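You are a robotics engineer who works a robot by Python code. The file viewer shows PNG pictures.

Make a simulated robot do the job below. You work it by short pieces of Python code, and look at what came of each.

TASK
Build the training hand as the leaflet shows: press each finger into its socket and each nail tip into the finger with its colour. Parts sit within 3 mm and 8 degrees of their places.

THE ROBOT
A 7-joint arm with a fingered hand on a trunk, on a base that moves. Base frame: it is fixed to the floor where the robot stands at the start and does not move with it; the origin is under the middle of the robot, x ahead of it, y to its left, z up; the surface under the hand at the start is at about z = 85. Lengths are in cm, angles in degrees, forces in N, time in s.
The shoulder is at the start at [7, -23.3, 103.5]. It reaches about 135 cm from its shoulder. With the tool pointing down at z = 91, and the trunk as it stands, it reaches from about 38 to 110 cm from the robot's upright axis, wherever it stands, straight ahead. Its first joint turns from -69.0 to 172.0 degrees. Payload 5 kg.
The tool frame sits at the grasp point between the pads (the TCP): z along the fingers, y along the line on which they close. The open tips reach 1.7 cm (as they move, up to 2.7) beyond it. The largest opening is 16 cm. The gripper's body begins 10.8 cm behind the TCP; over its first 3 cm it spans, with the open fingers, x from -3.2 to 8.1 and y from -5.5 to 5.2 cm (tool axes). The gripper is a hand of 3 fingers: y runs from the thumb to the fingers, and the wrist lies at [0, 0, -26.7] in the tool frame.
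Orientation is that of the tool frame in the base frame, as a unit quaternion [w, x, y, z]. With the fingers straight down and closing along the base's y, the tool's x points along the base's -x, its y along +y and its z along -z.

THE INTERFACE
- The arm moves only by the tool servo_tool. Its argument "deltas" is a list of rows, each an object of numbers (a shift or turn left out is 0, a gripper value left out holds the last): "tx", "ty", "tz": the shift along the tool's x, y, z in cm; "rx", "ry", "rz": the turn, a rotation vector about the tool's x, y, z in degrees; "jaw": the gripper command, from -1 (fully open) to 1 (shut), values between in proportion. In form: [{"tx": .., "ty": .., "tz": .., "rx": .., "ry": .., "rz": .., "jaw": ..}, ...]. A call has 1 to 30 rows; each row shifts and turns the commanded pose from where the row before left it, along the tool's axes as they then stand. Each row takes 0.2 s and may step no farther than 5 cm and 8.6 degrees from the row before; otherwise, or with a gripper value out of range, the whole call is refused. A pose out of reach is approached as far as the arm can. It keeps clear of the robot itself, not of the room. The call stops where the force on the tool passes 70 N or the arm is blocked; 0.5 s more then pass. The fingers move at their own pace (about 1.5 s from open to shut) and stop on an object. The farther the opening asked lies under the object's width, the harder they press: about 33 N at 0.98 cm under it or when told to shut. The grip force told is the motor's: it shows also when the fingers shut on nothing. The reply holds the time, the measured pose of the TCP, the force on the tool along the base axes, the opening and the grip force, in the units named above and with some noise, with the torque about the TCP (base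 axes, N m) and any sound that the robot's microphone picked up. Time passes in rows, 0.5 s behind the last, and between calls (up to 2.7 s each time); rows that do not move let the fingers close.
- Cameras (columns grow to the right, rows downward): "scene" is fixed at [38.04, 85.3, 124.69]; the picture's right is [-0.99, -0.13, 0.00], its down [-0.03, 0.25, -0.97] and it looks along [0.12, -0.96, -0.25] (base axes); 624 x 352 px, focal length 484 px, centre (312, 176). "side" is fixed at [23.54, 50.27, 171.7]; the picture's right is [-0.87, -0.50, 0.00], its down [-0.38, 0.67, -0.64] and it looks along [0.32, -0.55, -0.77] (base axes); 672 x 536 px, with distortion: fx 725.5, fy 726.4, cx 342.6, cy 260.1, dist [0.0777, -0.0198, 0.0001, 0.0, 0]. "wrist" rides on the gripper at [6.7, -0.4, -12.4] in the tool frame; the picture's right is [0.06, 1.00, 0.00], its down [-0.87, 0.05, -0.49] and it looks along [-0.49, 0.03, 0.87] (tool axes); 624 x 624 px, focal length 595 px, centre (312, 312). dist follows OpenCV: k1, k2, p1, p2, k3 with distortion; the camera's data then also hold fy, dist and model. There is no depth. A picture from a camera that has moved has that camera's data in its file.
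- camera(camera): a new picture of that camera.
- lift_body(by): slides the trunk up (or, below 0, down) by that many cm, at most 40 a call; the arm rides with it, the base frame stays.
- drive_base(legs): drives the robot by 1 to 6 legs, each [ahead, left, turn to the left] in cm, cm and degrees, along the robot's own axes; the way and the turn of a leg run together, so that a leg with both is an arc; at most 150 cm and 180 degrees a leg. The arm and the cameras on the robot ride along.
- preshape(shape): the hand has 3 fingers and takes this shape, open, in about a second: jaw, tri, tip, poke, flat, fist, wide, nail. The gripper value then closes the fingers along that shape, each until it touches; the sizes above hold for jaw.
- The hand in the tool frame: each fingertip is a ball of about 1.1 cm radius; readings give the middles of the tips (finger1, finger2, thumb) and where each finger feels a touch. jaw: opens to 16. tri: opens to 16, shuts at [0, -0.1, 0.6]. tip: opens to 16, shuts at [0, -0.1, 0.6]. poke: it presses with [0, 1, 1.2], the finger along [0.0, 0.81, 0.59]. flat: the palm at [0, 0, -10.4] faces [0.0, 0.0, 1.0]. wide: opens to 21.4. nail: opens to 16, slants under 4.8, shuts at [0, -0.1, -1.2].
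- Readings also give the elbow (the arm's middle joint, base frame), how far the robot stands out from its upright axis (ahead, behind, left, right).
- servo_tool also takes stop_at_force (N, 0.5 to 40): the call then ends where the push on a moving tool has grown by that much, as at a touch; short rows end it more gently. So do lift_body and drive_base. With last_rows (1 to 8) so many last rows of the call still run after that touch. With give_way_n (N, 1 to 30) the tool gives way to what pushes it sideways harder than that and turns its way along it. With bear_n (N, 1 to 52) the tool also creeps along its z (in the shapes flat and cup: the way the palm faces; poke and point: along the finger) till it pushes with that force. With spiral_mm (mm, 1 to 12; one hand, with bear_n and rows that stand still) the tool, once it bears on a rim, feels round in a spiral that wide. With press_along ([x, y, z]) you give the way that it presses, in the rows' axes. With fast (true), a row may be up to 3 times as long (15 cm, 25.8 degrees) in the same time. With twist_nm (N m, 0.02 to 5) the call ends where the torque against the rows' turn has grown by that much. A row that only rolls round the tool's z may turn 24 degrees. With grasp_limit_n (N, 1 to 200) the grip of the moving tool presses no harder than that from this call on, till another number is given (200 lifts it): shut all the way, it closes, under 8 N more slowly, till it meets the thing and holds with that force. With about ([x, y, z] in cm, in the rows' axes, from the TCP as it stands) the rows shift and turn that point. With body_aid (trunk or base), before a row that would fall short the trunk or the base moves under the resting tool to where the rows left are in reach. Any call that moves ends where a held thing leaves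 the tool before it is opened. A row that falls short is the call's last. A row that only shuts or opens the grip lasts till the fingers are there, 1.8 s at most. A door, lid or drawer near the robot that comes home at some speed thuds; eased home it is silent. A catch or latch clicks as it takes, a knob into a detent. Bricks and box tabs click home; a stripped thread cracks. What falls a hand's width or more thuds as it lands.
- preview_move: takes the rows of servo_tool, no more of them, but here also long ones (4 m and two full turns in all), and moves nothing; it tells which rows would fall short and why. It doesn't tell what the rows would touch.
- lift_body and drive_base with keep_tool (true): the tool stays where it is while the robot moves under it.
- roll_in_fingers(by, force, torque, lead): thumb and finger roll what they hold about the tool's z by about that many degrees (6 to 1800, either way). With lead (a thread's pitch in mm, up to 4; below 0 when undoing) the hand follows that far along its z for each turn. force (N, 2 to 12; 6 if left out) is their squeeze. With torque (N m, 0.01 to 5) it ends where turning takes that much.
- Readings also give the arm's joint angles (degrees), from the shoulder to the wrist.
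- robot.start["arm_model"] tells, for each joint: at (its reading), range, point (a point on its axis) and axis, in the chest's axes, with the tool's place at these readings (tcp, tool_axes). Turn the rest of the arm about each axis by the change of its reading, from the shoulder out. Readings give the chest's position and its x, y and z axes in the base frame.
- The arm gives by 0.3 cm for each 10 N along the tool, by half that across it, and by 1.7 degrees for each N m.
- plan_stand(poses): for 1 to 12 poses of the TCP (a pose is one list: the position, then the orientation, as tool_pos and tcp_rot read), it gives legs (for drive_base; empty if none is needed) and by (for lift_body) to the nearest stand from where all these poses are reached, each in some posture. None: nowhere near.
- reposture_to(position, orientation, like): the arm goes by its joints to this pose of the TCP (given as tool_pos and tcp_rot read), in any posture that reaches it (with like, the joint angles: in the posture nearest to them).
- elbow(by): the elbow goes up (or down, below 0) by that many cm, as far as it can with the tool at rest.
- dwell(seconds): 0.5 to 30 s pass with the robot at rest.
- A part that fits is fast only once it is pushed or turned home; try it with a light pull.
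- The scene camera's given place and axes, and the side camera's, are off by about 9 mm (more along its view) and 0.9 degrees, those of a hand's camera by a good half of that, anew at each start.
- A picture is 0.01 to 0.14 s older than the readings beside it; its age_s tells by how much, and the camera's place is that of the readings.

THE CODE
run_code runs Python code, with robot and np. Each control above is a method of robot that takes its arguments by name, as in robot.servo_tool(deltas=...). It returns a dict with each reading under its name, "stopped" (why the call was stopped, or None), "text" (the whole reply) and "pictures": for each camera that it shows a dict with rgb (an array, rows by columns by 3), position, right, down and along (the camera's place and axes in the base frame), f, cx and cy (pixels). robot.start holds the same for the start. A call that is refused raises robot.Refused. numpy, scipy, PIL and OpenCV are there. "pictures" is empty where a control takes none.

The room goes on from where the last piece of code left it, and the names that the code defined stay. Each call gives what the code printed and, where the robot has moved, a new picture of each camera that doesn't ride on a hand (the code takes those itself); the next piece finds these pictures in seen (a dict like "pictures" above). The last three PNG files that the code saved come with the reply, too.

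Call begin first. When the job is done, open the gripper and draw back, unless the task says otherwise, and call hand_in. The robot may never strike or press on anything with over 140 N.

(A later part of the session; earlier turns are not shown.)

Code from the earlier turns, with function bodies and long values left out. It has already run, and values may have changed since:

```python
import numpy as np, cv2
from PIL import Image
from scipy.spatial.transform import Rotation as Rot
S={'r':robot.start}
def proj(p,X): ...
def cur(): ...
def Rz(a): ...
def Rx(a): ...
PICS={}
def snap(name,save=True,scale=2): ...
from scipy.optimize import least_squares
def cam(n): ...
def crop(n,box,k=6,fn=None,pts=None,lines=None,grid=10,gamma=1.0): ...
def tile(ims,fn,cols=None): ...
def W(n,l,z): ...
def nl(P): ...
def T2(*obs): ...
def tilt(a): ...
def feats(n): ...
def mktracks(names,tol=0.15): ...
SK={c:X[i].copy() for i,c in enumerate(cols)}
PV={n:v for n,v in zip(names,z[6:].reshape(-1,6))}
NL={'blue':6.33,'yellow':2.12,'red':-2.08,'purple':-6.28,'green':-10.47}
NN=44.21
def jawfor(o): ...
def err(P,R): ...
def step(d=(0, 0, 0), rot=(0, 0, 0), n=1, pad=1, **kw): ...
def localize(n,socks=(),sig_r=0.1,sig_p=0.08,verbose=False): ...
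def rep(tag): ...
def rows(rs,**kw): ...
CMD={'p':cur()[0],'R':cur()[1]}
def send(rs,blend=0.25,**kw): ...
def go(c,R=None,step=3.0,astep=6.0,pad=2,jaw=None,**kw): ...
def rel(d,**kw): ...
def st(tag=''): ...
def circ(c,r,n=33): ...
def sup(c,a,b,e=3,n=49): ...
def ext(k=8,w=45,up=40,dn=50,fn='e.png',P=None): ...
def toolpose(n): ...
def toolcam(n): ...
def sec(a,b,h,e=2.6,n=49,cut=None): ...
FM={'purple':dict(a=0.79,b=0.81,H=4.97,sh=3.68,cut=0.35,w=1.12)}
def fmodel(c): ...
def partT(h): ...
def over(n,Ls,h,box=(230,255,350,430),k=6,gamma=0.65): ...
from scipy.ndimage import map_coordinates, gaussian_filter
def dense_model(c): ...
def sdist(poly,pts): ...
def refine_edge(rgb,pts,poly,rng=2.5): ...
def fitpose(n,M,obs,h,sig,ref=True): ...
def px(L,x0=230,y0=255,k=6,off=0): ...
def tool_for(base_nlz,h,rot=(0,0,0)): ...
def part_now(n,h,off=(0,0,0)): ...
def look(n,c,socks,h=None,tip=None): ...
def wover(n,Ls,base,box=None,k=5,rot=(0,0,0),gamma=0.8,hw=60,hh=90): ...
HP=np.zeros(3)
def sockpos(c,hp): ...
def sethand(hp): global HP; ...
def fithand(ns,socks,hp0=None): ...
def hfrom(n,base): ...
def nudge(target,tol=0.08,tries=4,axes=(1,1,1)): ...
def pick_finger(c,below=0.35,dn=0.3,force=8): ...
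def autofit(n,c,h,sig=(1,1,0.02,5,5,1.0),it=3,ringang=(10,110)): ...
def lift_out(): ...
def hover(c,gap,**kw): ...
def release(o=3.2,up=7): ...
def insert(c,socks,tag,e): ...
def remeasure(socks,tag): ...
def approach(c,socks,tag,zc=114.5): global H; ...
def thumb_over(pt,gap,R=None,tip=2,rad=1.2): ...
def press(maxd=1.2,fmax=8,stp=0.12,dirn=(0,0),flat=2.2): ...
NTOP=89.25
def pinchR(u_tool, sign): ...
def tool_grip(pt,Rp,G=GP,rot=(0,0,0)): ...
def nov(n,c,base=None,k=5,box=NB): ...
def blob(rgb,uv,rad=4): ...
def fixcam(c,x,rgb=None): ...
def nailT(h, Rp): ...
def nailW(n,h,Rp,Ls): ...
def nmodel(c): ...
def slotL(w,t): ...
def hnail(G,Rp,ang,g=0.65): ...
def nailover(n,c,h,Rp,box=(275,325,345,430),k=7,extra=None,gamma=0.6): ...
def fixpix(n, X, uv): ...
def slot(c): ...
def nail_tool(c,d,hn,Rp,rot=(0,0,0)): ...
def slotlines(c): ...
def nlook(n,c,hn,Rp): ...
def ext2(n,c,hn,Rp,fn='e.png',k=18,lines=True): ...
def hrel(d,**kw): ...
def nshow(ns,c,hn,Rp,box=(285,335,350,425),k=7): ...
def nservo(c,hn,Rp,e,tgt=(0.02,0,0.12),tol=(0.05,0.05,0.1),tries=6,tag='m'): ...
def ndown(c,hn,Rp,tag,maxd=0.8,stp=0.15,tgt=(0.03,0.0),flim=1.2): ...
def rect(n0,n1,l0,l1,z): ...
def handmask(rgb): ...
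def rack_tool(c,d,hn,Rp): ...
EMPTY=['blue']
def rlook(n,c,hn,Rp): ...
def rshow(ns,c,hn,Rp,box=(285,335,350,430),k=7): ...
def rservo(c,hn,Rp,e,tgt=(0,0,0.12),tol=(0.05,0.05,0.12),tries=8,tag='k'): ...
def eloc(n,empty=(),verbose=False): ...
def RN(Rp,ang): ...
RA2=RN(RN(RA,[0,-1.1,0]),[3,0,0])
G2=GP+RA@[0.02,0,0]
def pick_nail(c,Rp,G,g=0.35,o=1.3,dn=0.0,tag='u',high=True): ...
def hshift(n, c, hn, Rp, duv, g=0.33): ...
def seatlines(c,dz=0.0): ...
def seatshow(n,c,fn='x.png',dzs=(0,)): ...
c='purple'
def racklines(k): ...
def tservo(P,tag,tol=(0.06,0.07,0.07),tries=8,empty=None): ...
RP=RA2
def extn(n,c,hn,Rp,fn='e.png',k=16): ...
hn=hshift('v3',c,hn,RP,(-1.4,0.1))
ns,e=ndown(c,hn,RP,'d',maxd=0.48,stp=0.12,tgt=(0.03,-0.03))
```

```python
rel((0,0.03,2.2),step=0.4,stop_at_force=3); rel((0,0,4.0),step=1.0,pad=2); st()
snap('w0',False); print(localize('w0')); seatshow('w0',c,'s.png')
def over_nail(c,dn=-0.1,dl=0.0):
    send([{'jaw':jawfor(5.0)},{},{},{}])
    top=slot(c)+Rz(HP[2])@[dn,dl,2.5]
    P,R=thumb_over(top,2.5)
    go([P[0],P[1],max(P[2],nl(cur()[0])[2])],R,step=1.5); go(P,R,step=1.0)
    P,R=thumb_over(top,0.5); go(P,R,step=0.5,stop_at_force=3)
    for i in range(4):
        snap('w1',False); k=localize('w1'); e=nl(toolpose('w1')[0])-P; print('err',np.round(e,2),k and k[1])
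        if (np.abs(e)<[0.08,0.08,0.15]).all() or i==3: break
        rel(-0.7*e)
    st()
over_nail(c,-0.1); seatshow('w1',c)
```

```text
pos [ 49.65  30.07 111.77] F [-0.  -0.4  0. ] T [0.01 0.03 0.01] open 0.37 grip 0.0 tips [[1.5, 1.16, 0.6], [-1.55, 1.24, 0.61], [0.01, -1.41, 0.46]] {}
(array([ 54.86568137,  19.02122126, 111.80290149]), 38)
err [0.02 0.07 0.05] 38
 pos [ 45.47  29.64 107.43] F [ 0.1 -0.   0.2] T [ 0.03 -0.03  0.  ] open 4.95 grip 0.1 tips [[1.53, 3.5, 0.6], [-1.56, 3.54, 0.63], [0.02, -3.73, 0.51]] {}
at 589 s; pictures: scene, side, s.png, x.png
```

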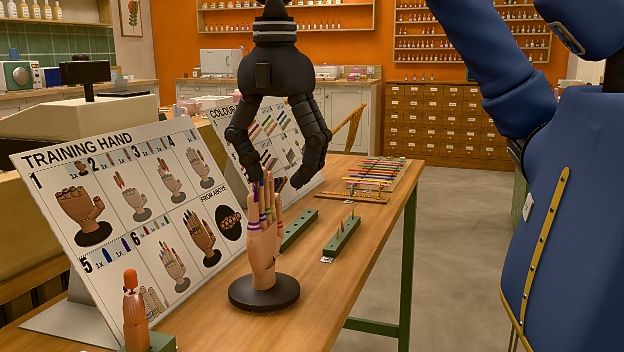

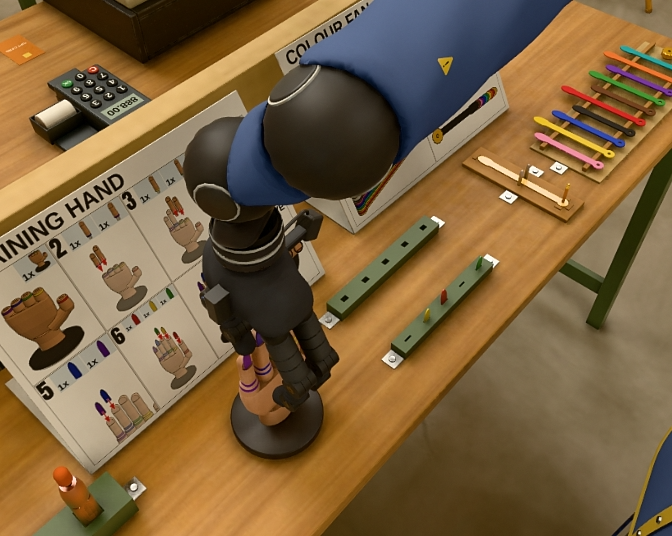

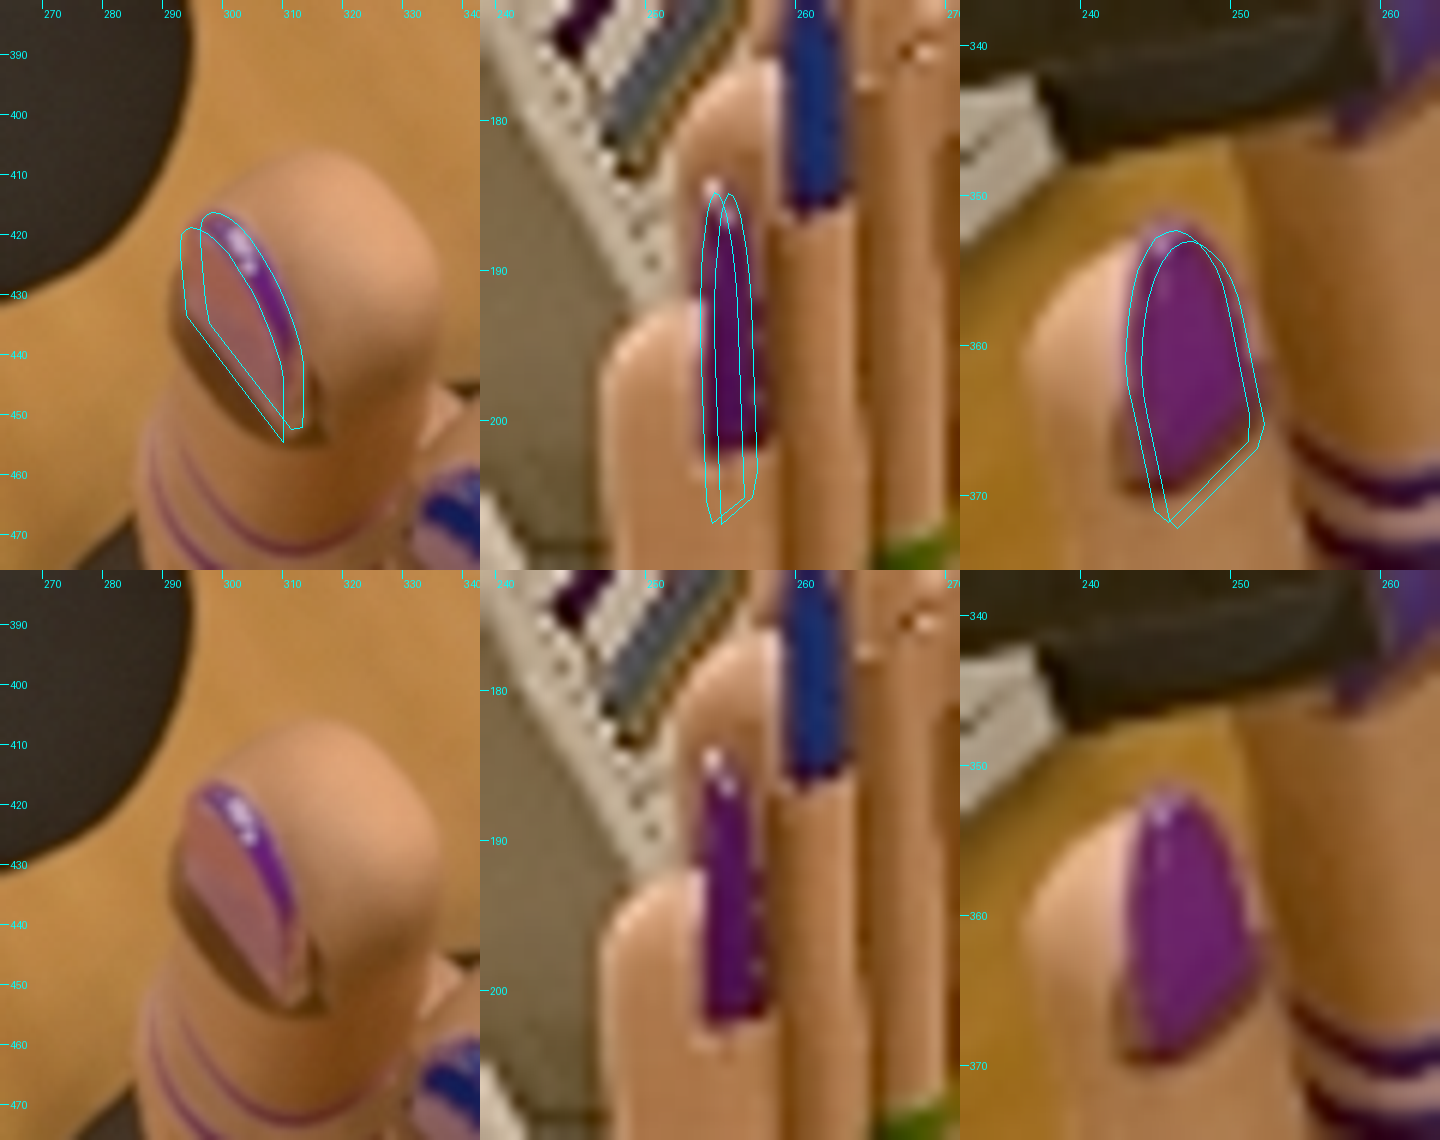

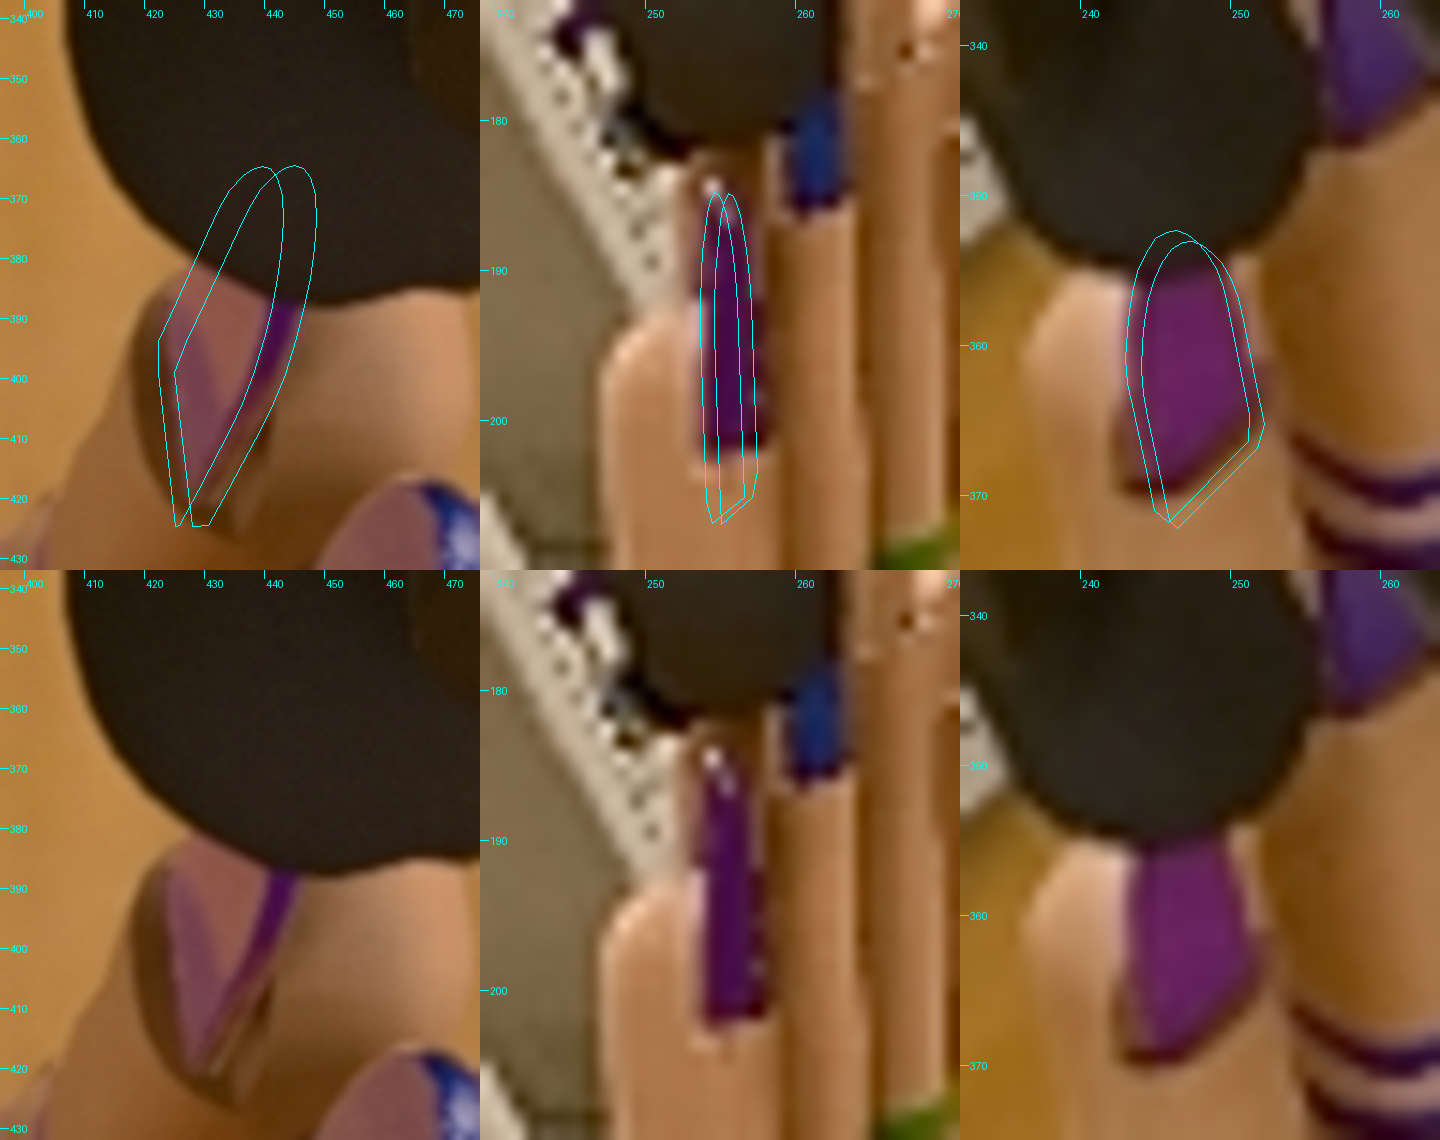

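```python
hrel((0,0,-0.2),pad=3); st()
ok=press(maxd=1.0,fmax=8); print(ok)
if ok:
    rel((0,0,1.5),step=0.5,pad=2); rel((0,0,4),step=1.5,pad=2); st()
snap('w2',False); print(localize('w2')); seatshow('w2',c)
```

```text
pos [ 45.42  29.65 107.28] F [-0.3 -0.  -0.3] T [0.01 0.02 0.01] open 4.95 grip 0.0 tips [[1.53, 3.5, 0.6], [-1.56, 3.54, 0.63], [0.02, -3.73, 0.51]] {}
 pos [ 45.55  29.76 107.15] F [0.1 0.  0.2] T [-0.02 -0.02  0.01] open 4.95 grip 0.1 tips [[1.53, 3.5, 0.6], [-1.56, 3.54, 0.63], [0.02, -3.73, 0.51]] {}
 pos [ 45.52  29.5  106.99] F [0.2 0.2 0.3] T [0.01 0.02 0.  ] open 4.95 grip 0.1 tips [[1.53, 3.5, 0.6], [-1.56, 3.54, 0.63], [0.02, -3.73, 0.51]] {}
SOUND snap
 pos [ 45.52  29.67 106.9 ] F [ 0.5 -0.1  1.9] T [-0.01 -0.06  0.  ] open 5.0 grip 0.0 tips [[1.53, 3.5, 0.6], [-1.56, 3.54, 0.63], [0.02, -3.73, 0.51]] {'touch': [None, None, [0.01, -3.72, 1.62]], 'heard': 'snap'}
True
 pos [ 45.51  29.62 112.37] F [-0.2  0.   0.2] T [ 0.04 -0.01  0.01] open 5.05 grip 0.1 tips [[1.53, 3.5, 0.6], [-1.56, 3.54, 0.63], [0.02, -3.73, 0.51]] {}
(array([ 50.69882081,  19.49349867, 112.40305535]), 60)
at 595 s; pictures: scene, side, x.png
```

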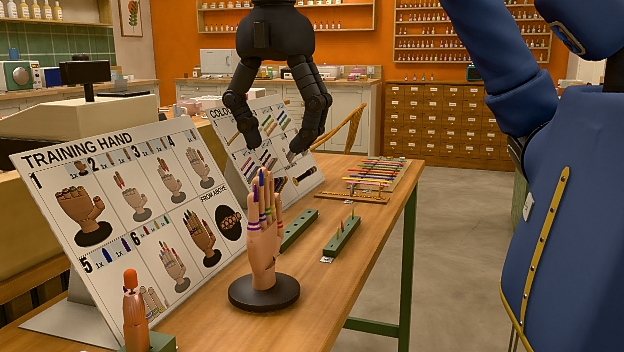

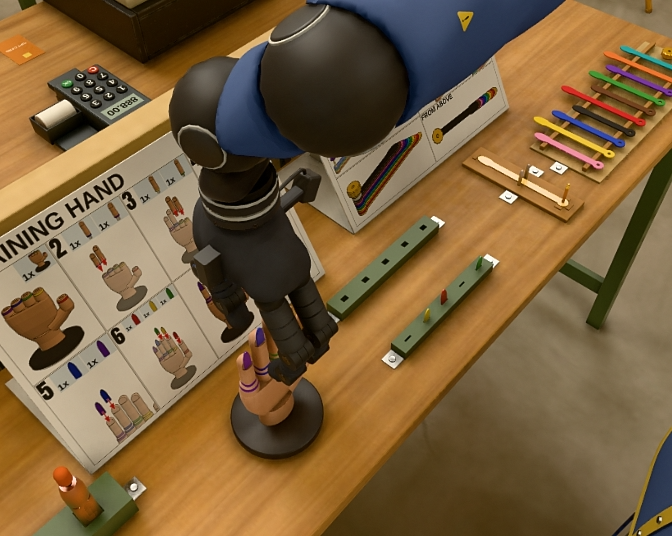

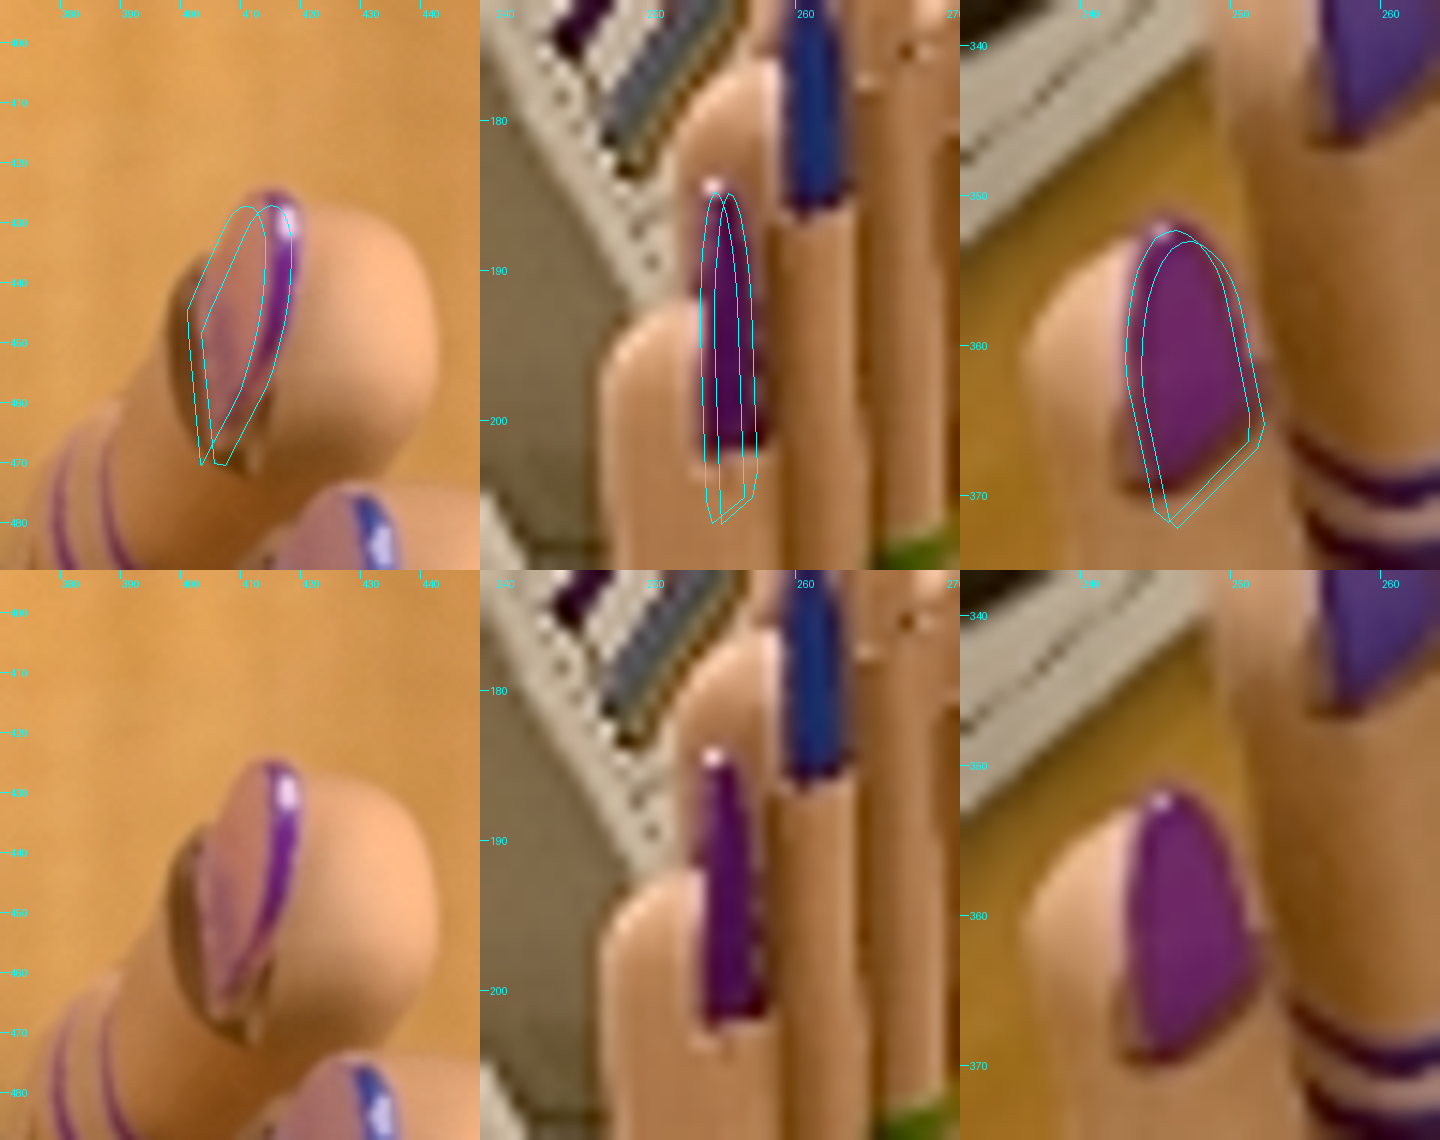

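```python
RB2=RA2@np.diag([-1.,-1,1]); c='red'
hb=hnail(G2,RB2,[0,0,0],g=0.33)
P,R=nail_tool('red',(-0.15,0,10.5),hb,RB2,(0,0,0)); print(P)
print(Rot.from_matrix(R@CMD['R'].T).as_rotvec(degrees=True))
rel((0,0,2),step=1.5,jaw=jawfor(1.2))
go([P[0],P[1],114],R,step=2.5); st(); print(S['r']['joint angles'],S['r']['elbow'])
snap('b0',True,1.6); print(localize('b0',verbose=True))
```

```text
[ 49.06211665  18.81653659 113.48798668]
[ -5.37256645  -4.89774681 142.69283451]
 pos [ 48.9   18.84 114.  ] F [ 0.3 -0.3  0. ] T [ 0.01 -0.03  0.  ] open 1.24 grip 0.2 tips [[1.53, 1.66, 0.64], [-1.54, 1.58, 0.54], [0.08, -1.78, 0.61]] {}
[154.8, 12.4, -115.9, 105.8, -58.5, 52.3, -124.6] [24.45, -32.24, 152.98]
b0 16 [ 0.043  0.015  0.045 -0.061 -0.05  -0.   ]
(array([ 51.68970676,   8.16592704, 114.00401145]), 16)
at 602 s; pictures: scene, side, b0.png
```

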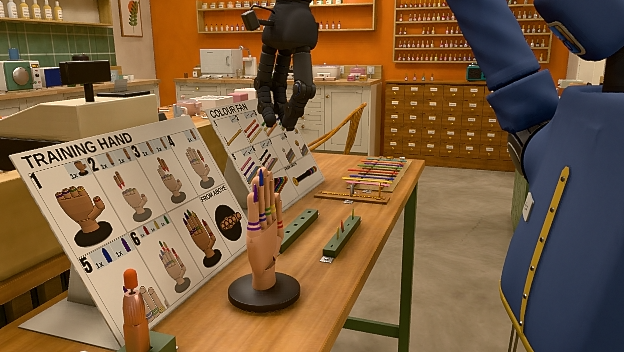

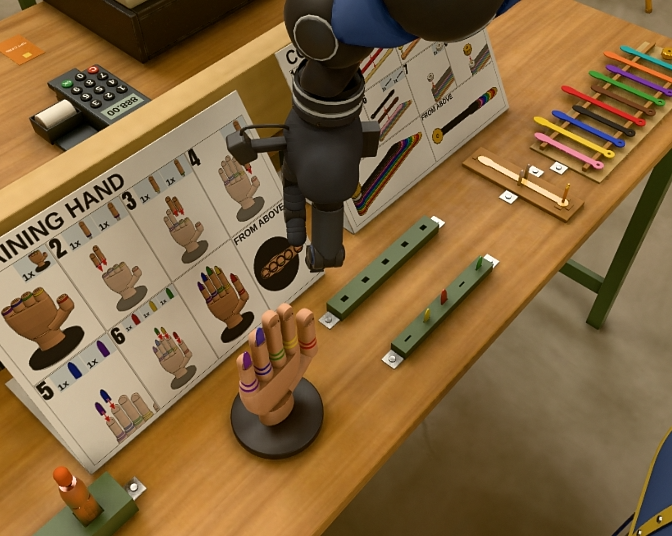

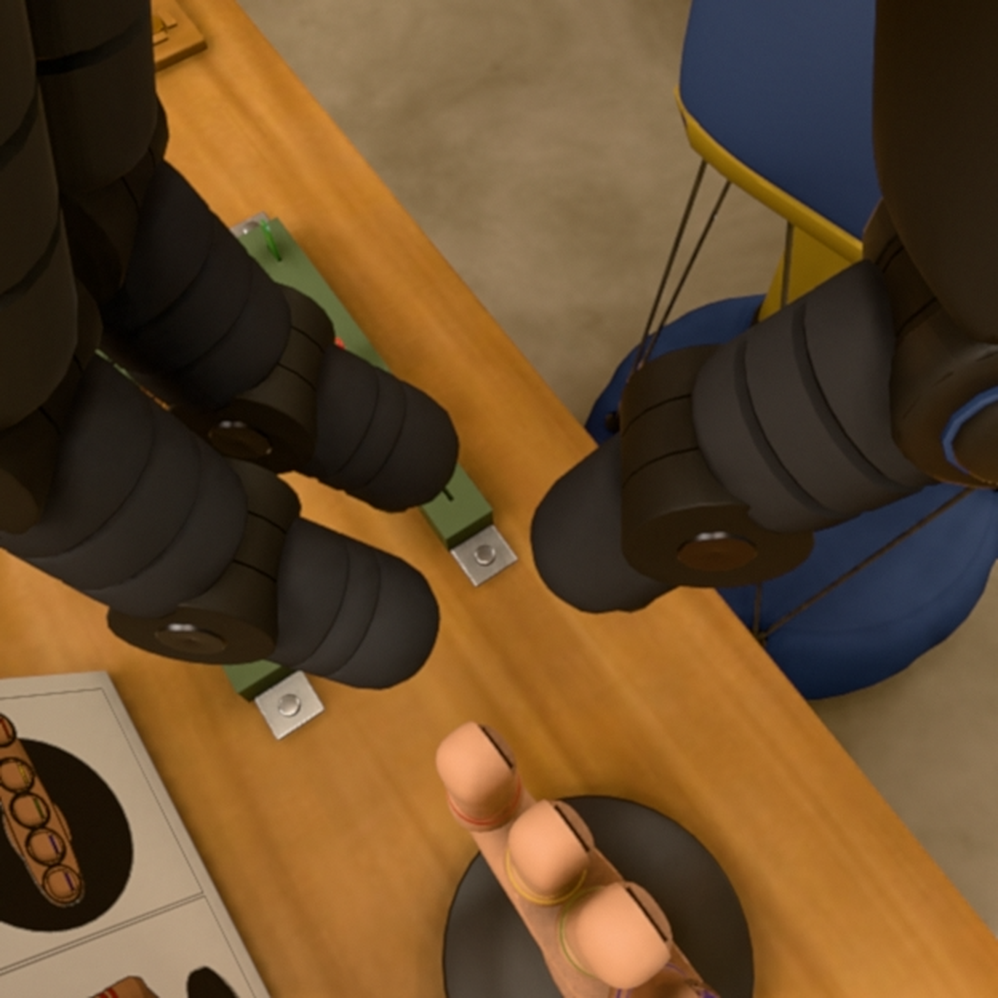

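```python
send([{'jaw':jawfor(0.45)},{},{}])
ims=[]
for i,h in enumerate([6.5,4.0,2.0,0.7]):
    P,R=nail_tool('red',(0,0,h),hb,RB2,(0,0,0)); r=go(P,R,step=0.8,stop_at_force=3); st()
    n='b%d'%(i+1); e=nlook(n,'red',hb,RB2)
    ims.append(crop(n,(270,330,400,520),4,lines=slotlines('red')+slotlines('yellow'),gamma=0.8,grid=20))
    if r['stopped']: break
tile(ims,'x.png')
Image.fromarray(PICS[n]['rgb']).resize((1000,1000)).save('y.png')
```

```text
pos [ 49.19  18.74 109.57] F [ 0.2 -0.3 -0.5] T [-0.01  0.03  0.02] open 0.47 grip 0.0 tips [[1.49, 1.3, 0.54], [-1.49, 1.29, 0.6], [0.01, -1.44, 0.5]] {}
  b1 foot-slot [-0.177 -0.076  6.537] nf 10 [ 0.03 -0.01  0.03 -0.01 -0.03  0.04]
 pos [ 49.2   18.7  106.89] F [-0.1  0.7 -0.3] T [-0.    0.02 -0.02] open 0.47 grip 0.1 tips [[1.49, 1.3, 0.54], [-1.49, 1.29, 0.6], [0.01, -1.44, 0.5]] {}
  b2 foot-slot [-0.063 -0.02   3.905] nf None [0. 0. 0. 0. 0. 0.]
 pos [ 49.23  18.79 105.06] F [-0.1 -0.1 -0.2] T [ 0.03 -0.01  0.02] open 0.47 grip 0.0 tips [[1.49, 1.3, 0.54], [-1.49, 1.29, 0.6], [0.01, -1.44, 0.5]] {}
  b3 foot-slot [-1.000e-03 -1.470e-01  1.908e+00] nf None [0. 0. 0. 0. 0. 0.]
 pos [ 49.24  18.74 103.65] F [-0.3 -0.4 -0.3] T [0.01 0.01 0.02] open 0.47 grip 0.1 tips [[1.49, 1.3, 0.54], [-1.49, 1.29, 0.6], [0.01, -1.44, 0.5]] {}
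  b4 foot-slot [-0.158 -0.113  0.625] nf None [0. 0. 0. 0. 0. 0.]
at 610 s; pictures: scene, side, y.png
```

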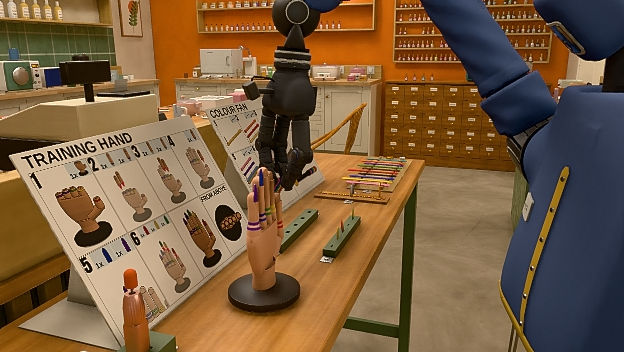

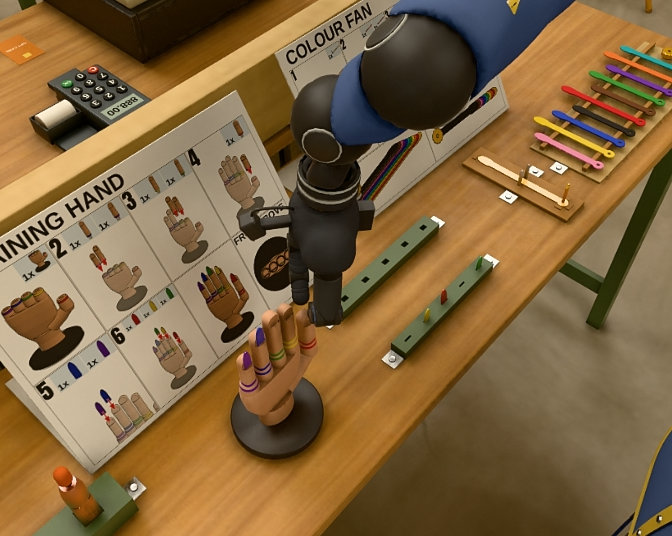

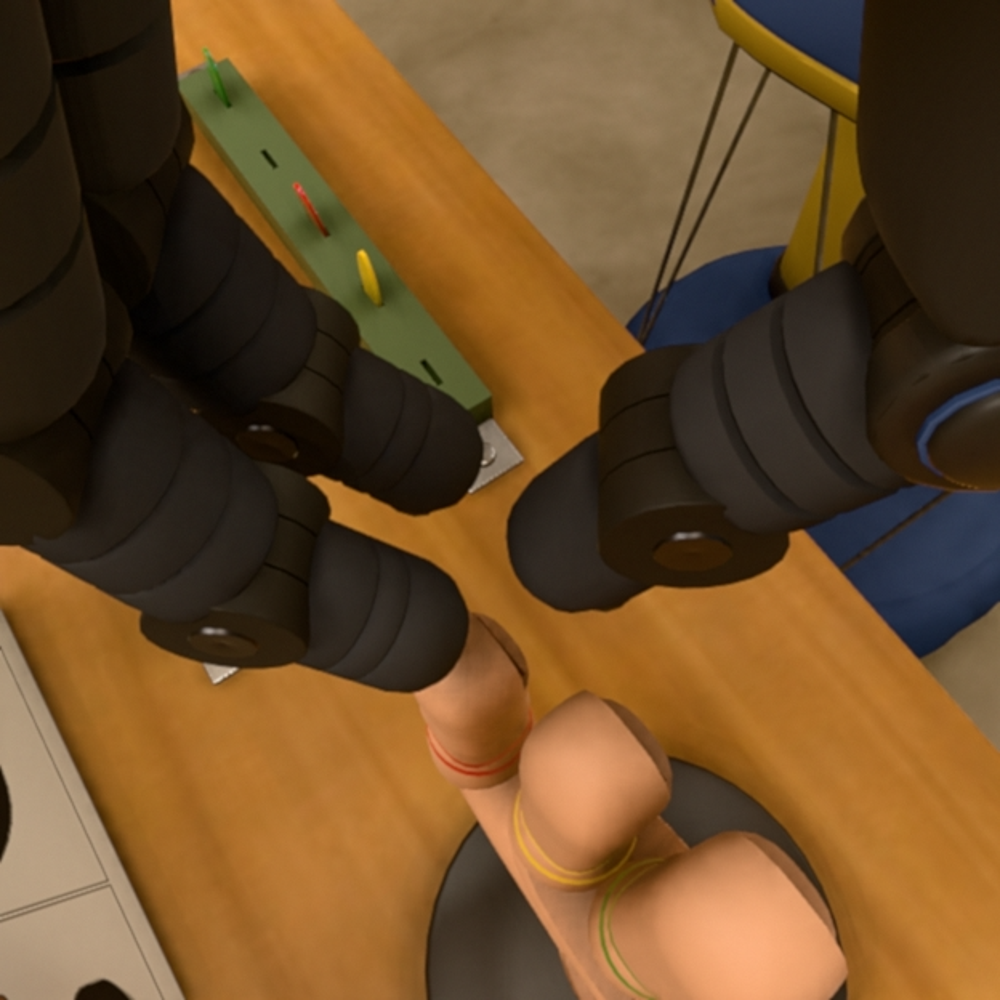

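```python
print(FM)
ims=[]
for n in ['b0','b1','b2','b3','b4']:
    eloc(n,EMPTY,True)
    u,v=proj(cam(n),W(*slot('red')))
    ims.append(crop(n,(u-50,v-35,u+40,v+85),4,lines=slotlines('red')+slotlines('yellow'),gamma=0.8,grid=20))
for n in ['b0','b1','b2','b3','b4']:
    u,v=proj(cam(n),W(*slot('red')))
    ims.append(crop(n,(u-50,v-35,u+40,v+85),4,gamma=0.8,grid=20))
tile(ims,'x2.png',5)
```

```text
{'purple': {'a': 0.79, 'b': 0.81, 'H': 5.0, 'sh': 3.7, 'cut': 0.35, 'w': 1.12}, 'blue': {'a': 0.88, 'b': 0.88, 'H': 6.3, 'sh': 4.98, 'cut': 0.42, 'w': 1.27}, 'yellow': {'a': 0.88, 'b': 0.88, 'H': 6.1, 'sh': 4.8, 'cut': 0.42, 'w': 1.27}, 'green': {'a': 0.92, 'b': 0.92, 'H': 7.03, 'sh': 5.7, 'cut': 0.45, 'w': 1.32}, 'red': {'a': 1.03, 'b': 1.03, 'H': 5.38, 'sh': 4.08, 'cut': 0.55, 'w': 1.42}}
eloc b0 56 [-0.125  0.035  0.005 -0.112 -0.229]
eloc b1 61 [ 0.014 -0.018 -0.042  0.018 -0.107]
eloc b2 71 [-0.081  0.027 -0.023  0.043  0.082]
eloc b3 94 [-0.051  0.029  0.005 -0.034 -0.031]
eloc b4 96 [-0.197  0.012 -0.026  0.018 -0.148]
at 610 s; pictures: x2.png
```

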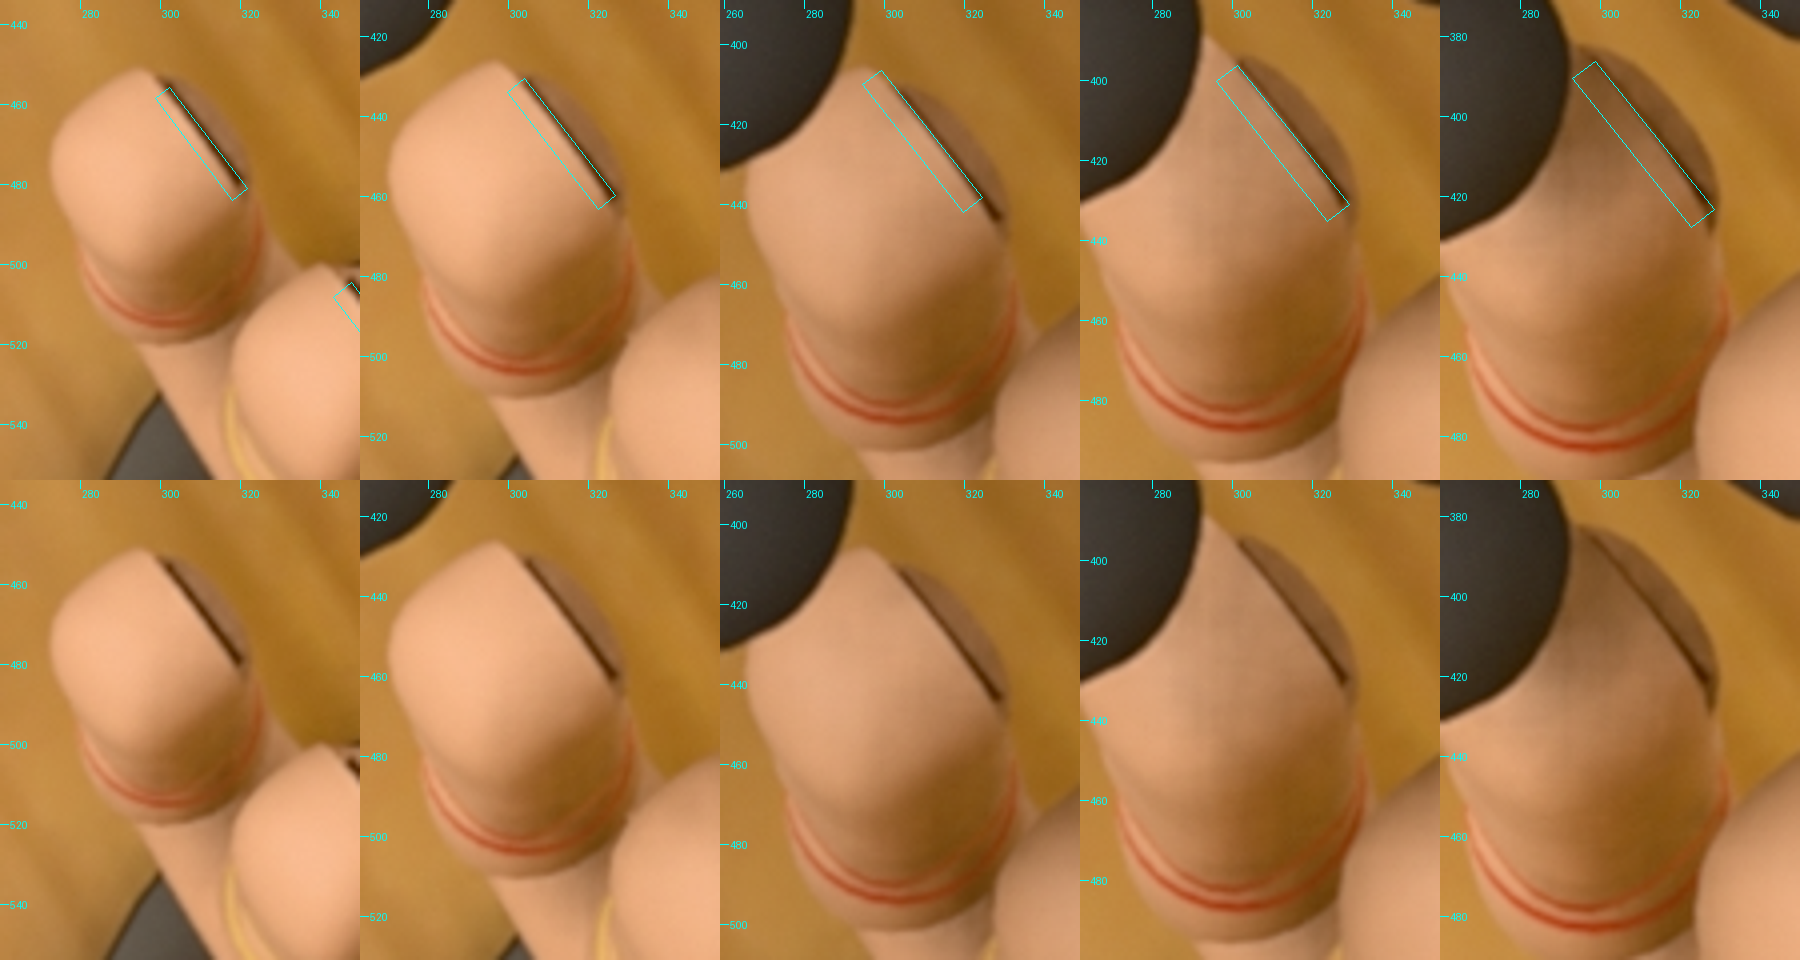

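```python
def pshift(n,X,duv):
    # shift camera n horizontally so that X's projection moves by duv
    v0=PV.get(n,np.zeros(6)).copy(); u0=proj(cam(n),X)
    def f(a):
        PV[n]=v0+np.r_[0,0,0,a,0]; return proj(cam(n),X)-u0-np.array(duv)
    s=least_squares(f,[0,0]); f(s.x); return s.x
def chroma(rgb):
    f=cv2.GaussianBlur(rgb.astype(np.float32),(0,0),1.0); s=f.sum(2)+1
    return np.stack([(f[...,0]-f[...,1])/s,(f[...,1]-f[...,2])/s],-1)
def tloc(n,ref,c,keep=False,verbose=False):
    if not keep: PV.pop(n,None)
    v0=PV.get(n,np.zeros(6)).copy()
    g=np.mgrid[-1.25:1.25:0.03,-1.25:1.25:0.03].reshape(2,-1).T; rr=np.linalg.norm(g,axis=1); a=FM[c]['a']
    g=g[(rr<a+0.3)&(rr>a-0.4)]
    X=SK[c]+np.c_[g,np.full(len(g),0.6)]
    cr=cam(ref); d=(cr['position']-SK[c])[:2]; d/=np.linalg.norm(d); X=X[g@d>0.1]
    q=proj(cr,X)-0.5; q1=proj(cam(n),X)-0.5
    ok=(q>3).all(1)&(q<620).all(1)&(q1>10).all(1)&(q1<613).all(1); X=X[ok]; q=q[ok]
    A=chroma(PICS[ref]['rgb']); B=chroma(PICS[n]['rgb'])
    smp=lambda I,q:np.stack([map_coordinates(I[...,k],[q[:,1],q[:,0]],order=1) for k in range(2)],-1)
    ta=smp(A,q); ta-=ta.mean(0)
    def f(a):
        PV[n]=v0+np.r_[0,0,0,a,0]; tb=smp(B,proj(cam(n),X)-0.5); return ((tb-tb.mean(0))-ta).ravel()
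    best=min(((np.square(f([x,y])).sum(),x,y) for x in np.arange(-.3,.31,.05) for y in np.arange(-.3,.31,.05)))
    s=least_squares(f,best[1:],diff_step=None,x_scale=0.05); r=f(s.x); q=1-np.square(r).sum()/np.square(ta).sum()
    if verbose: print('tloc',n,np.round(s.x,3),'quality',round(q,2),len(X))
    return q
pshift('b3',W(*slot('red')),(0,-0.5))
ims=[]
for n in ['b0','b1','b2','b3','b4']:
    if n!='b3': tloc(n,'b3','red',verbose=True)
    u,v=proj(cam(n),W(*slot('red')))
    ims.append(crop(n,(u-25,v-30,u+25,v+30),7,lines=slotlines('red'),gamma=0.8,grid=20))
for n in ['b0','b1','b2','b3','b4']:
    u,v=proj(cam(n),W(*slot('red')))
    ims.append(crop(n,(u-25,v-30,u+25,v+30),7,gamma=0.8,grid=20))
tile(ims,'x3.png',5)
```

```text
tloc b0 [-0.025 -0.12 ] quality 0.92 2142
tloc b1 [ 0.031 -0.144] quality 0.96 2142
tloc b2 [ 0.035 -0.145] quality 0.99 2142
tloc b4 [ 0.058 -0.017] quality 0.94 2142
at 610 s; pictures: x3.png
```

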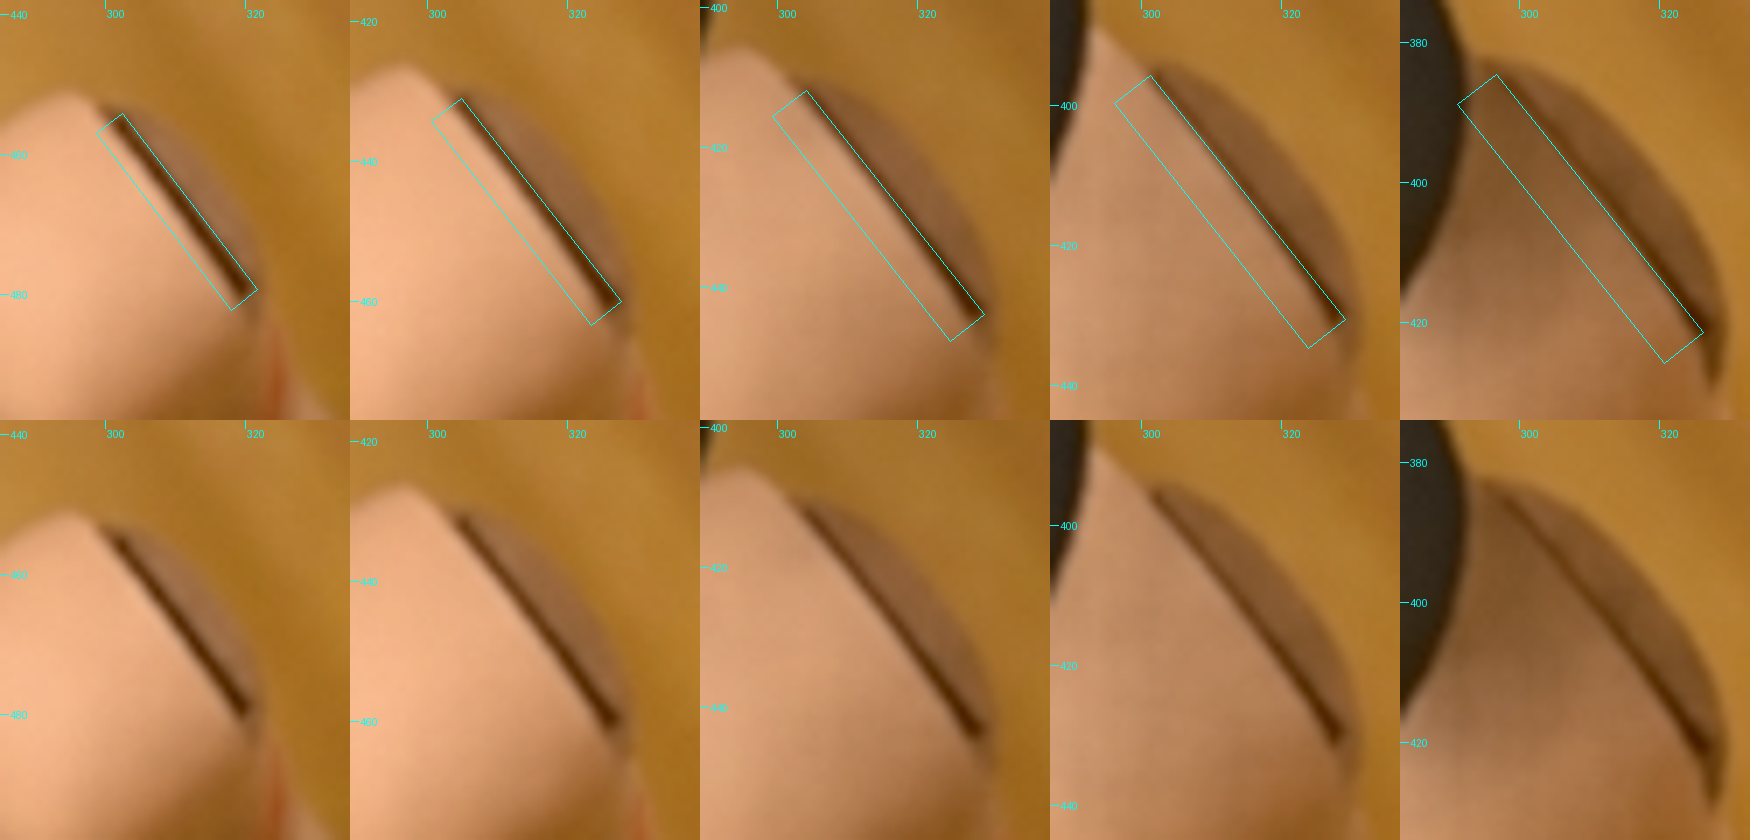

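```python
pshift('b4',W(*slot('red')),(0.6,-0.6))
p0=nl(cur()[0]); go([p0[0],p0[1],112],step=1.5,stop_at_force=4)
ims=[]
for i,h in enumerate([4.0,2.0,0.7]):
    P,R=nail_tool('yellow',(0,0,h),hb,RB2,(0,0,0)); r=go(P,R,step=0.8,stop_at_force=3); st()
    n='y%d'%i; snap(n,False); eloc(n,EMPTY,True)
    u,v=proj(cam(n),W(*slot('yellow')))
    ims.append(crop(n,(u-55,v-30,u+35,v+110),5,lines=slotlines('yellow'),gamma=0.8,grid=20))
    if r['stopped']: break
tile(ims,'x4.png')
rel((0,0,5),step=1.2); st()
```

```text
pos [ 49.16  21.94 111.58] F [0.1 0.4 0. ] T [-0.    0.02  0.  ] open 0.47 grip 0.0 tips [[1.49, 1.3, 0.54], [-1.49, 1.29, 0.6], [0.01, -1.44, 0.5]] {}
eloc y0 45 [-0.003  0.013  0.004 -0.064 -0.051]
 pos [ 49.06  21.81 109.37] F [-0.4 -0.   0.3] T [-0.01  0.01 -0.05] open 0.47 grip 0.1 tips [[1.49, 1.3, 0.54], [-1.49, 1.29, 0.6], [0.01, -1.44, 0.5]] {}
eloc y1 63 [-0.035  0.042 -0.005 -0.087  0.027]
 pos [ 49.    21.96 108.34] F [0.4 0.2 0.3] T [-0.01  0.03  0.01] open 0.47 grip 0.1 tips [[1.49, 1.3, 0.54], [-1.49, 1.29, 0.6], [0.01, -1.44, 0.5]] {}
eloc y2 67 [-0.029  0.013 -0.003  0.017 -0.008]
 pos [ 49.23  22.06 113.44] F [-0.1 -0.   0.1] T [-0.    0.01  0.05] open 0.47 grip 0.0 tips [[1.49, 1.3, 0.54], [-1.49, 1.29, 0.6], [0.01, -1.44, 0.5]] {}
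at 620 s; pictures: scene, side, x4.png
```

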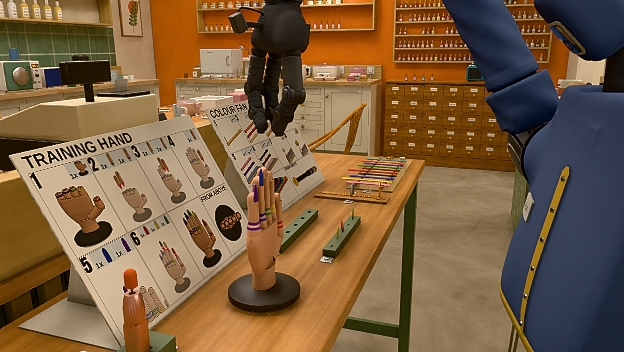

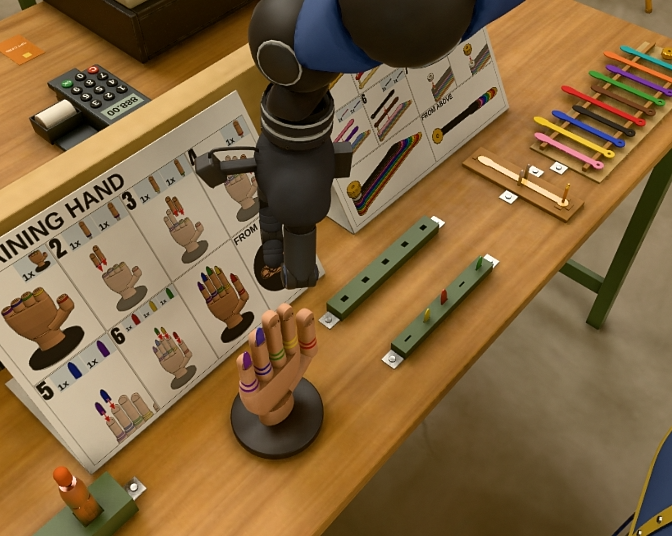

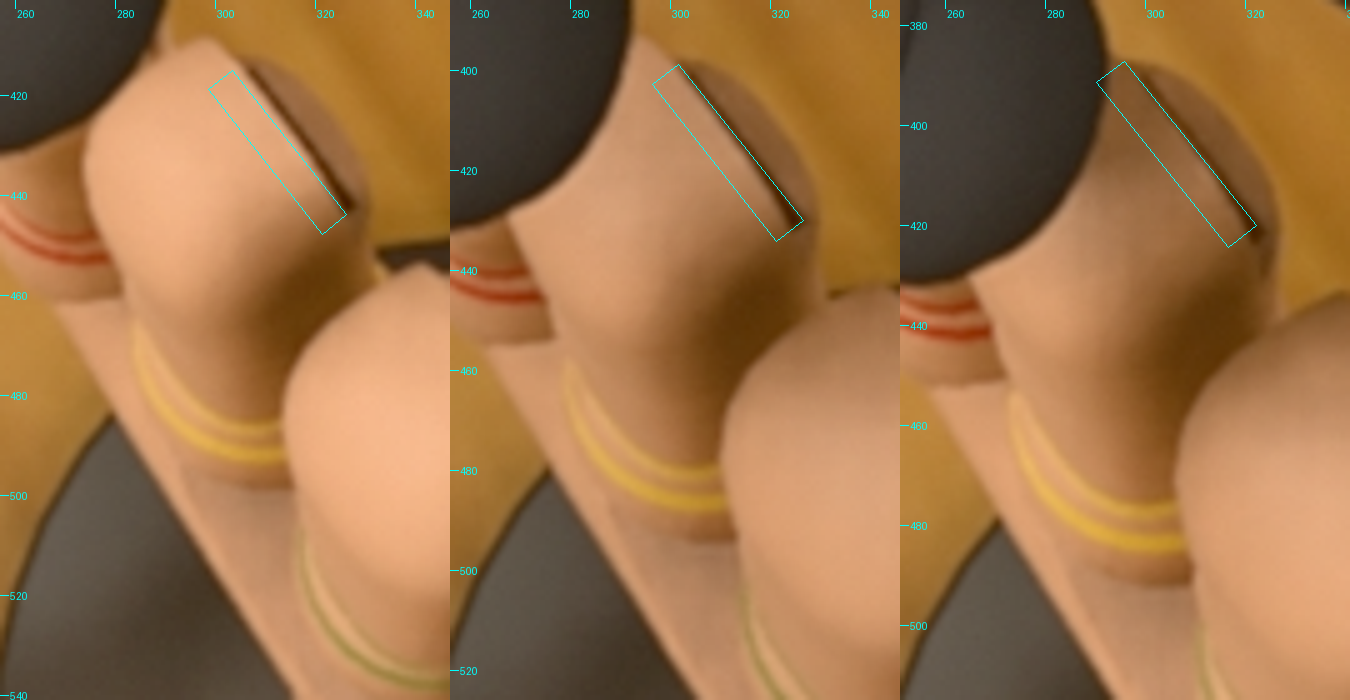

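```python
c='red'
P,R=tool_grip((NN,NL[c],NTOP-0.33),RB2,G2); print(P)
go([46,10,113],R,step=3,jaw=jawfor(0.45))
go([P[0],P[1],104],R,step=3); go(P+[0,0,4],R,step=2); st(); print(S['r']['joint angles'])
snap('u2',False); eloc('u2',EMPTY,True); print(nl(toolpose('u2')[0])-P)
crop('u2',(150,230,480,600),3,lines=racklines('yellow')+racklines('red'),gamma=0.8,fn='x.png',grid=20)
Image.fromarray(PICS['u2']['rgb']).resize((900,900)).save('y.png')
```

```text
[43.64638083 -2.69756085 89.29056768]
 pos [43.67 -2.62 93.28] F [ 0.1  0.1 -0.4] T [-0.04  0.03 -0.03] open 0.47 grip 0.0 tips [[1.49, 1.3, 0.54], [-1.57, 1.19, 0.61], [0.01, -1.44, 0.5]] {}
[143.9, 35.8, -114.0, 138.8, -62.7, 29.4, -114.2]
eloc u2 43 [ 0.004 -0.003 -0.011 -0.089 -0.036]
[-0.0863896   0.00459262  3.9371795 ]
at 625 s; pictures: scene, side, x.png, y.png
```

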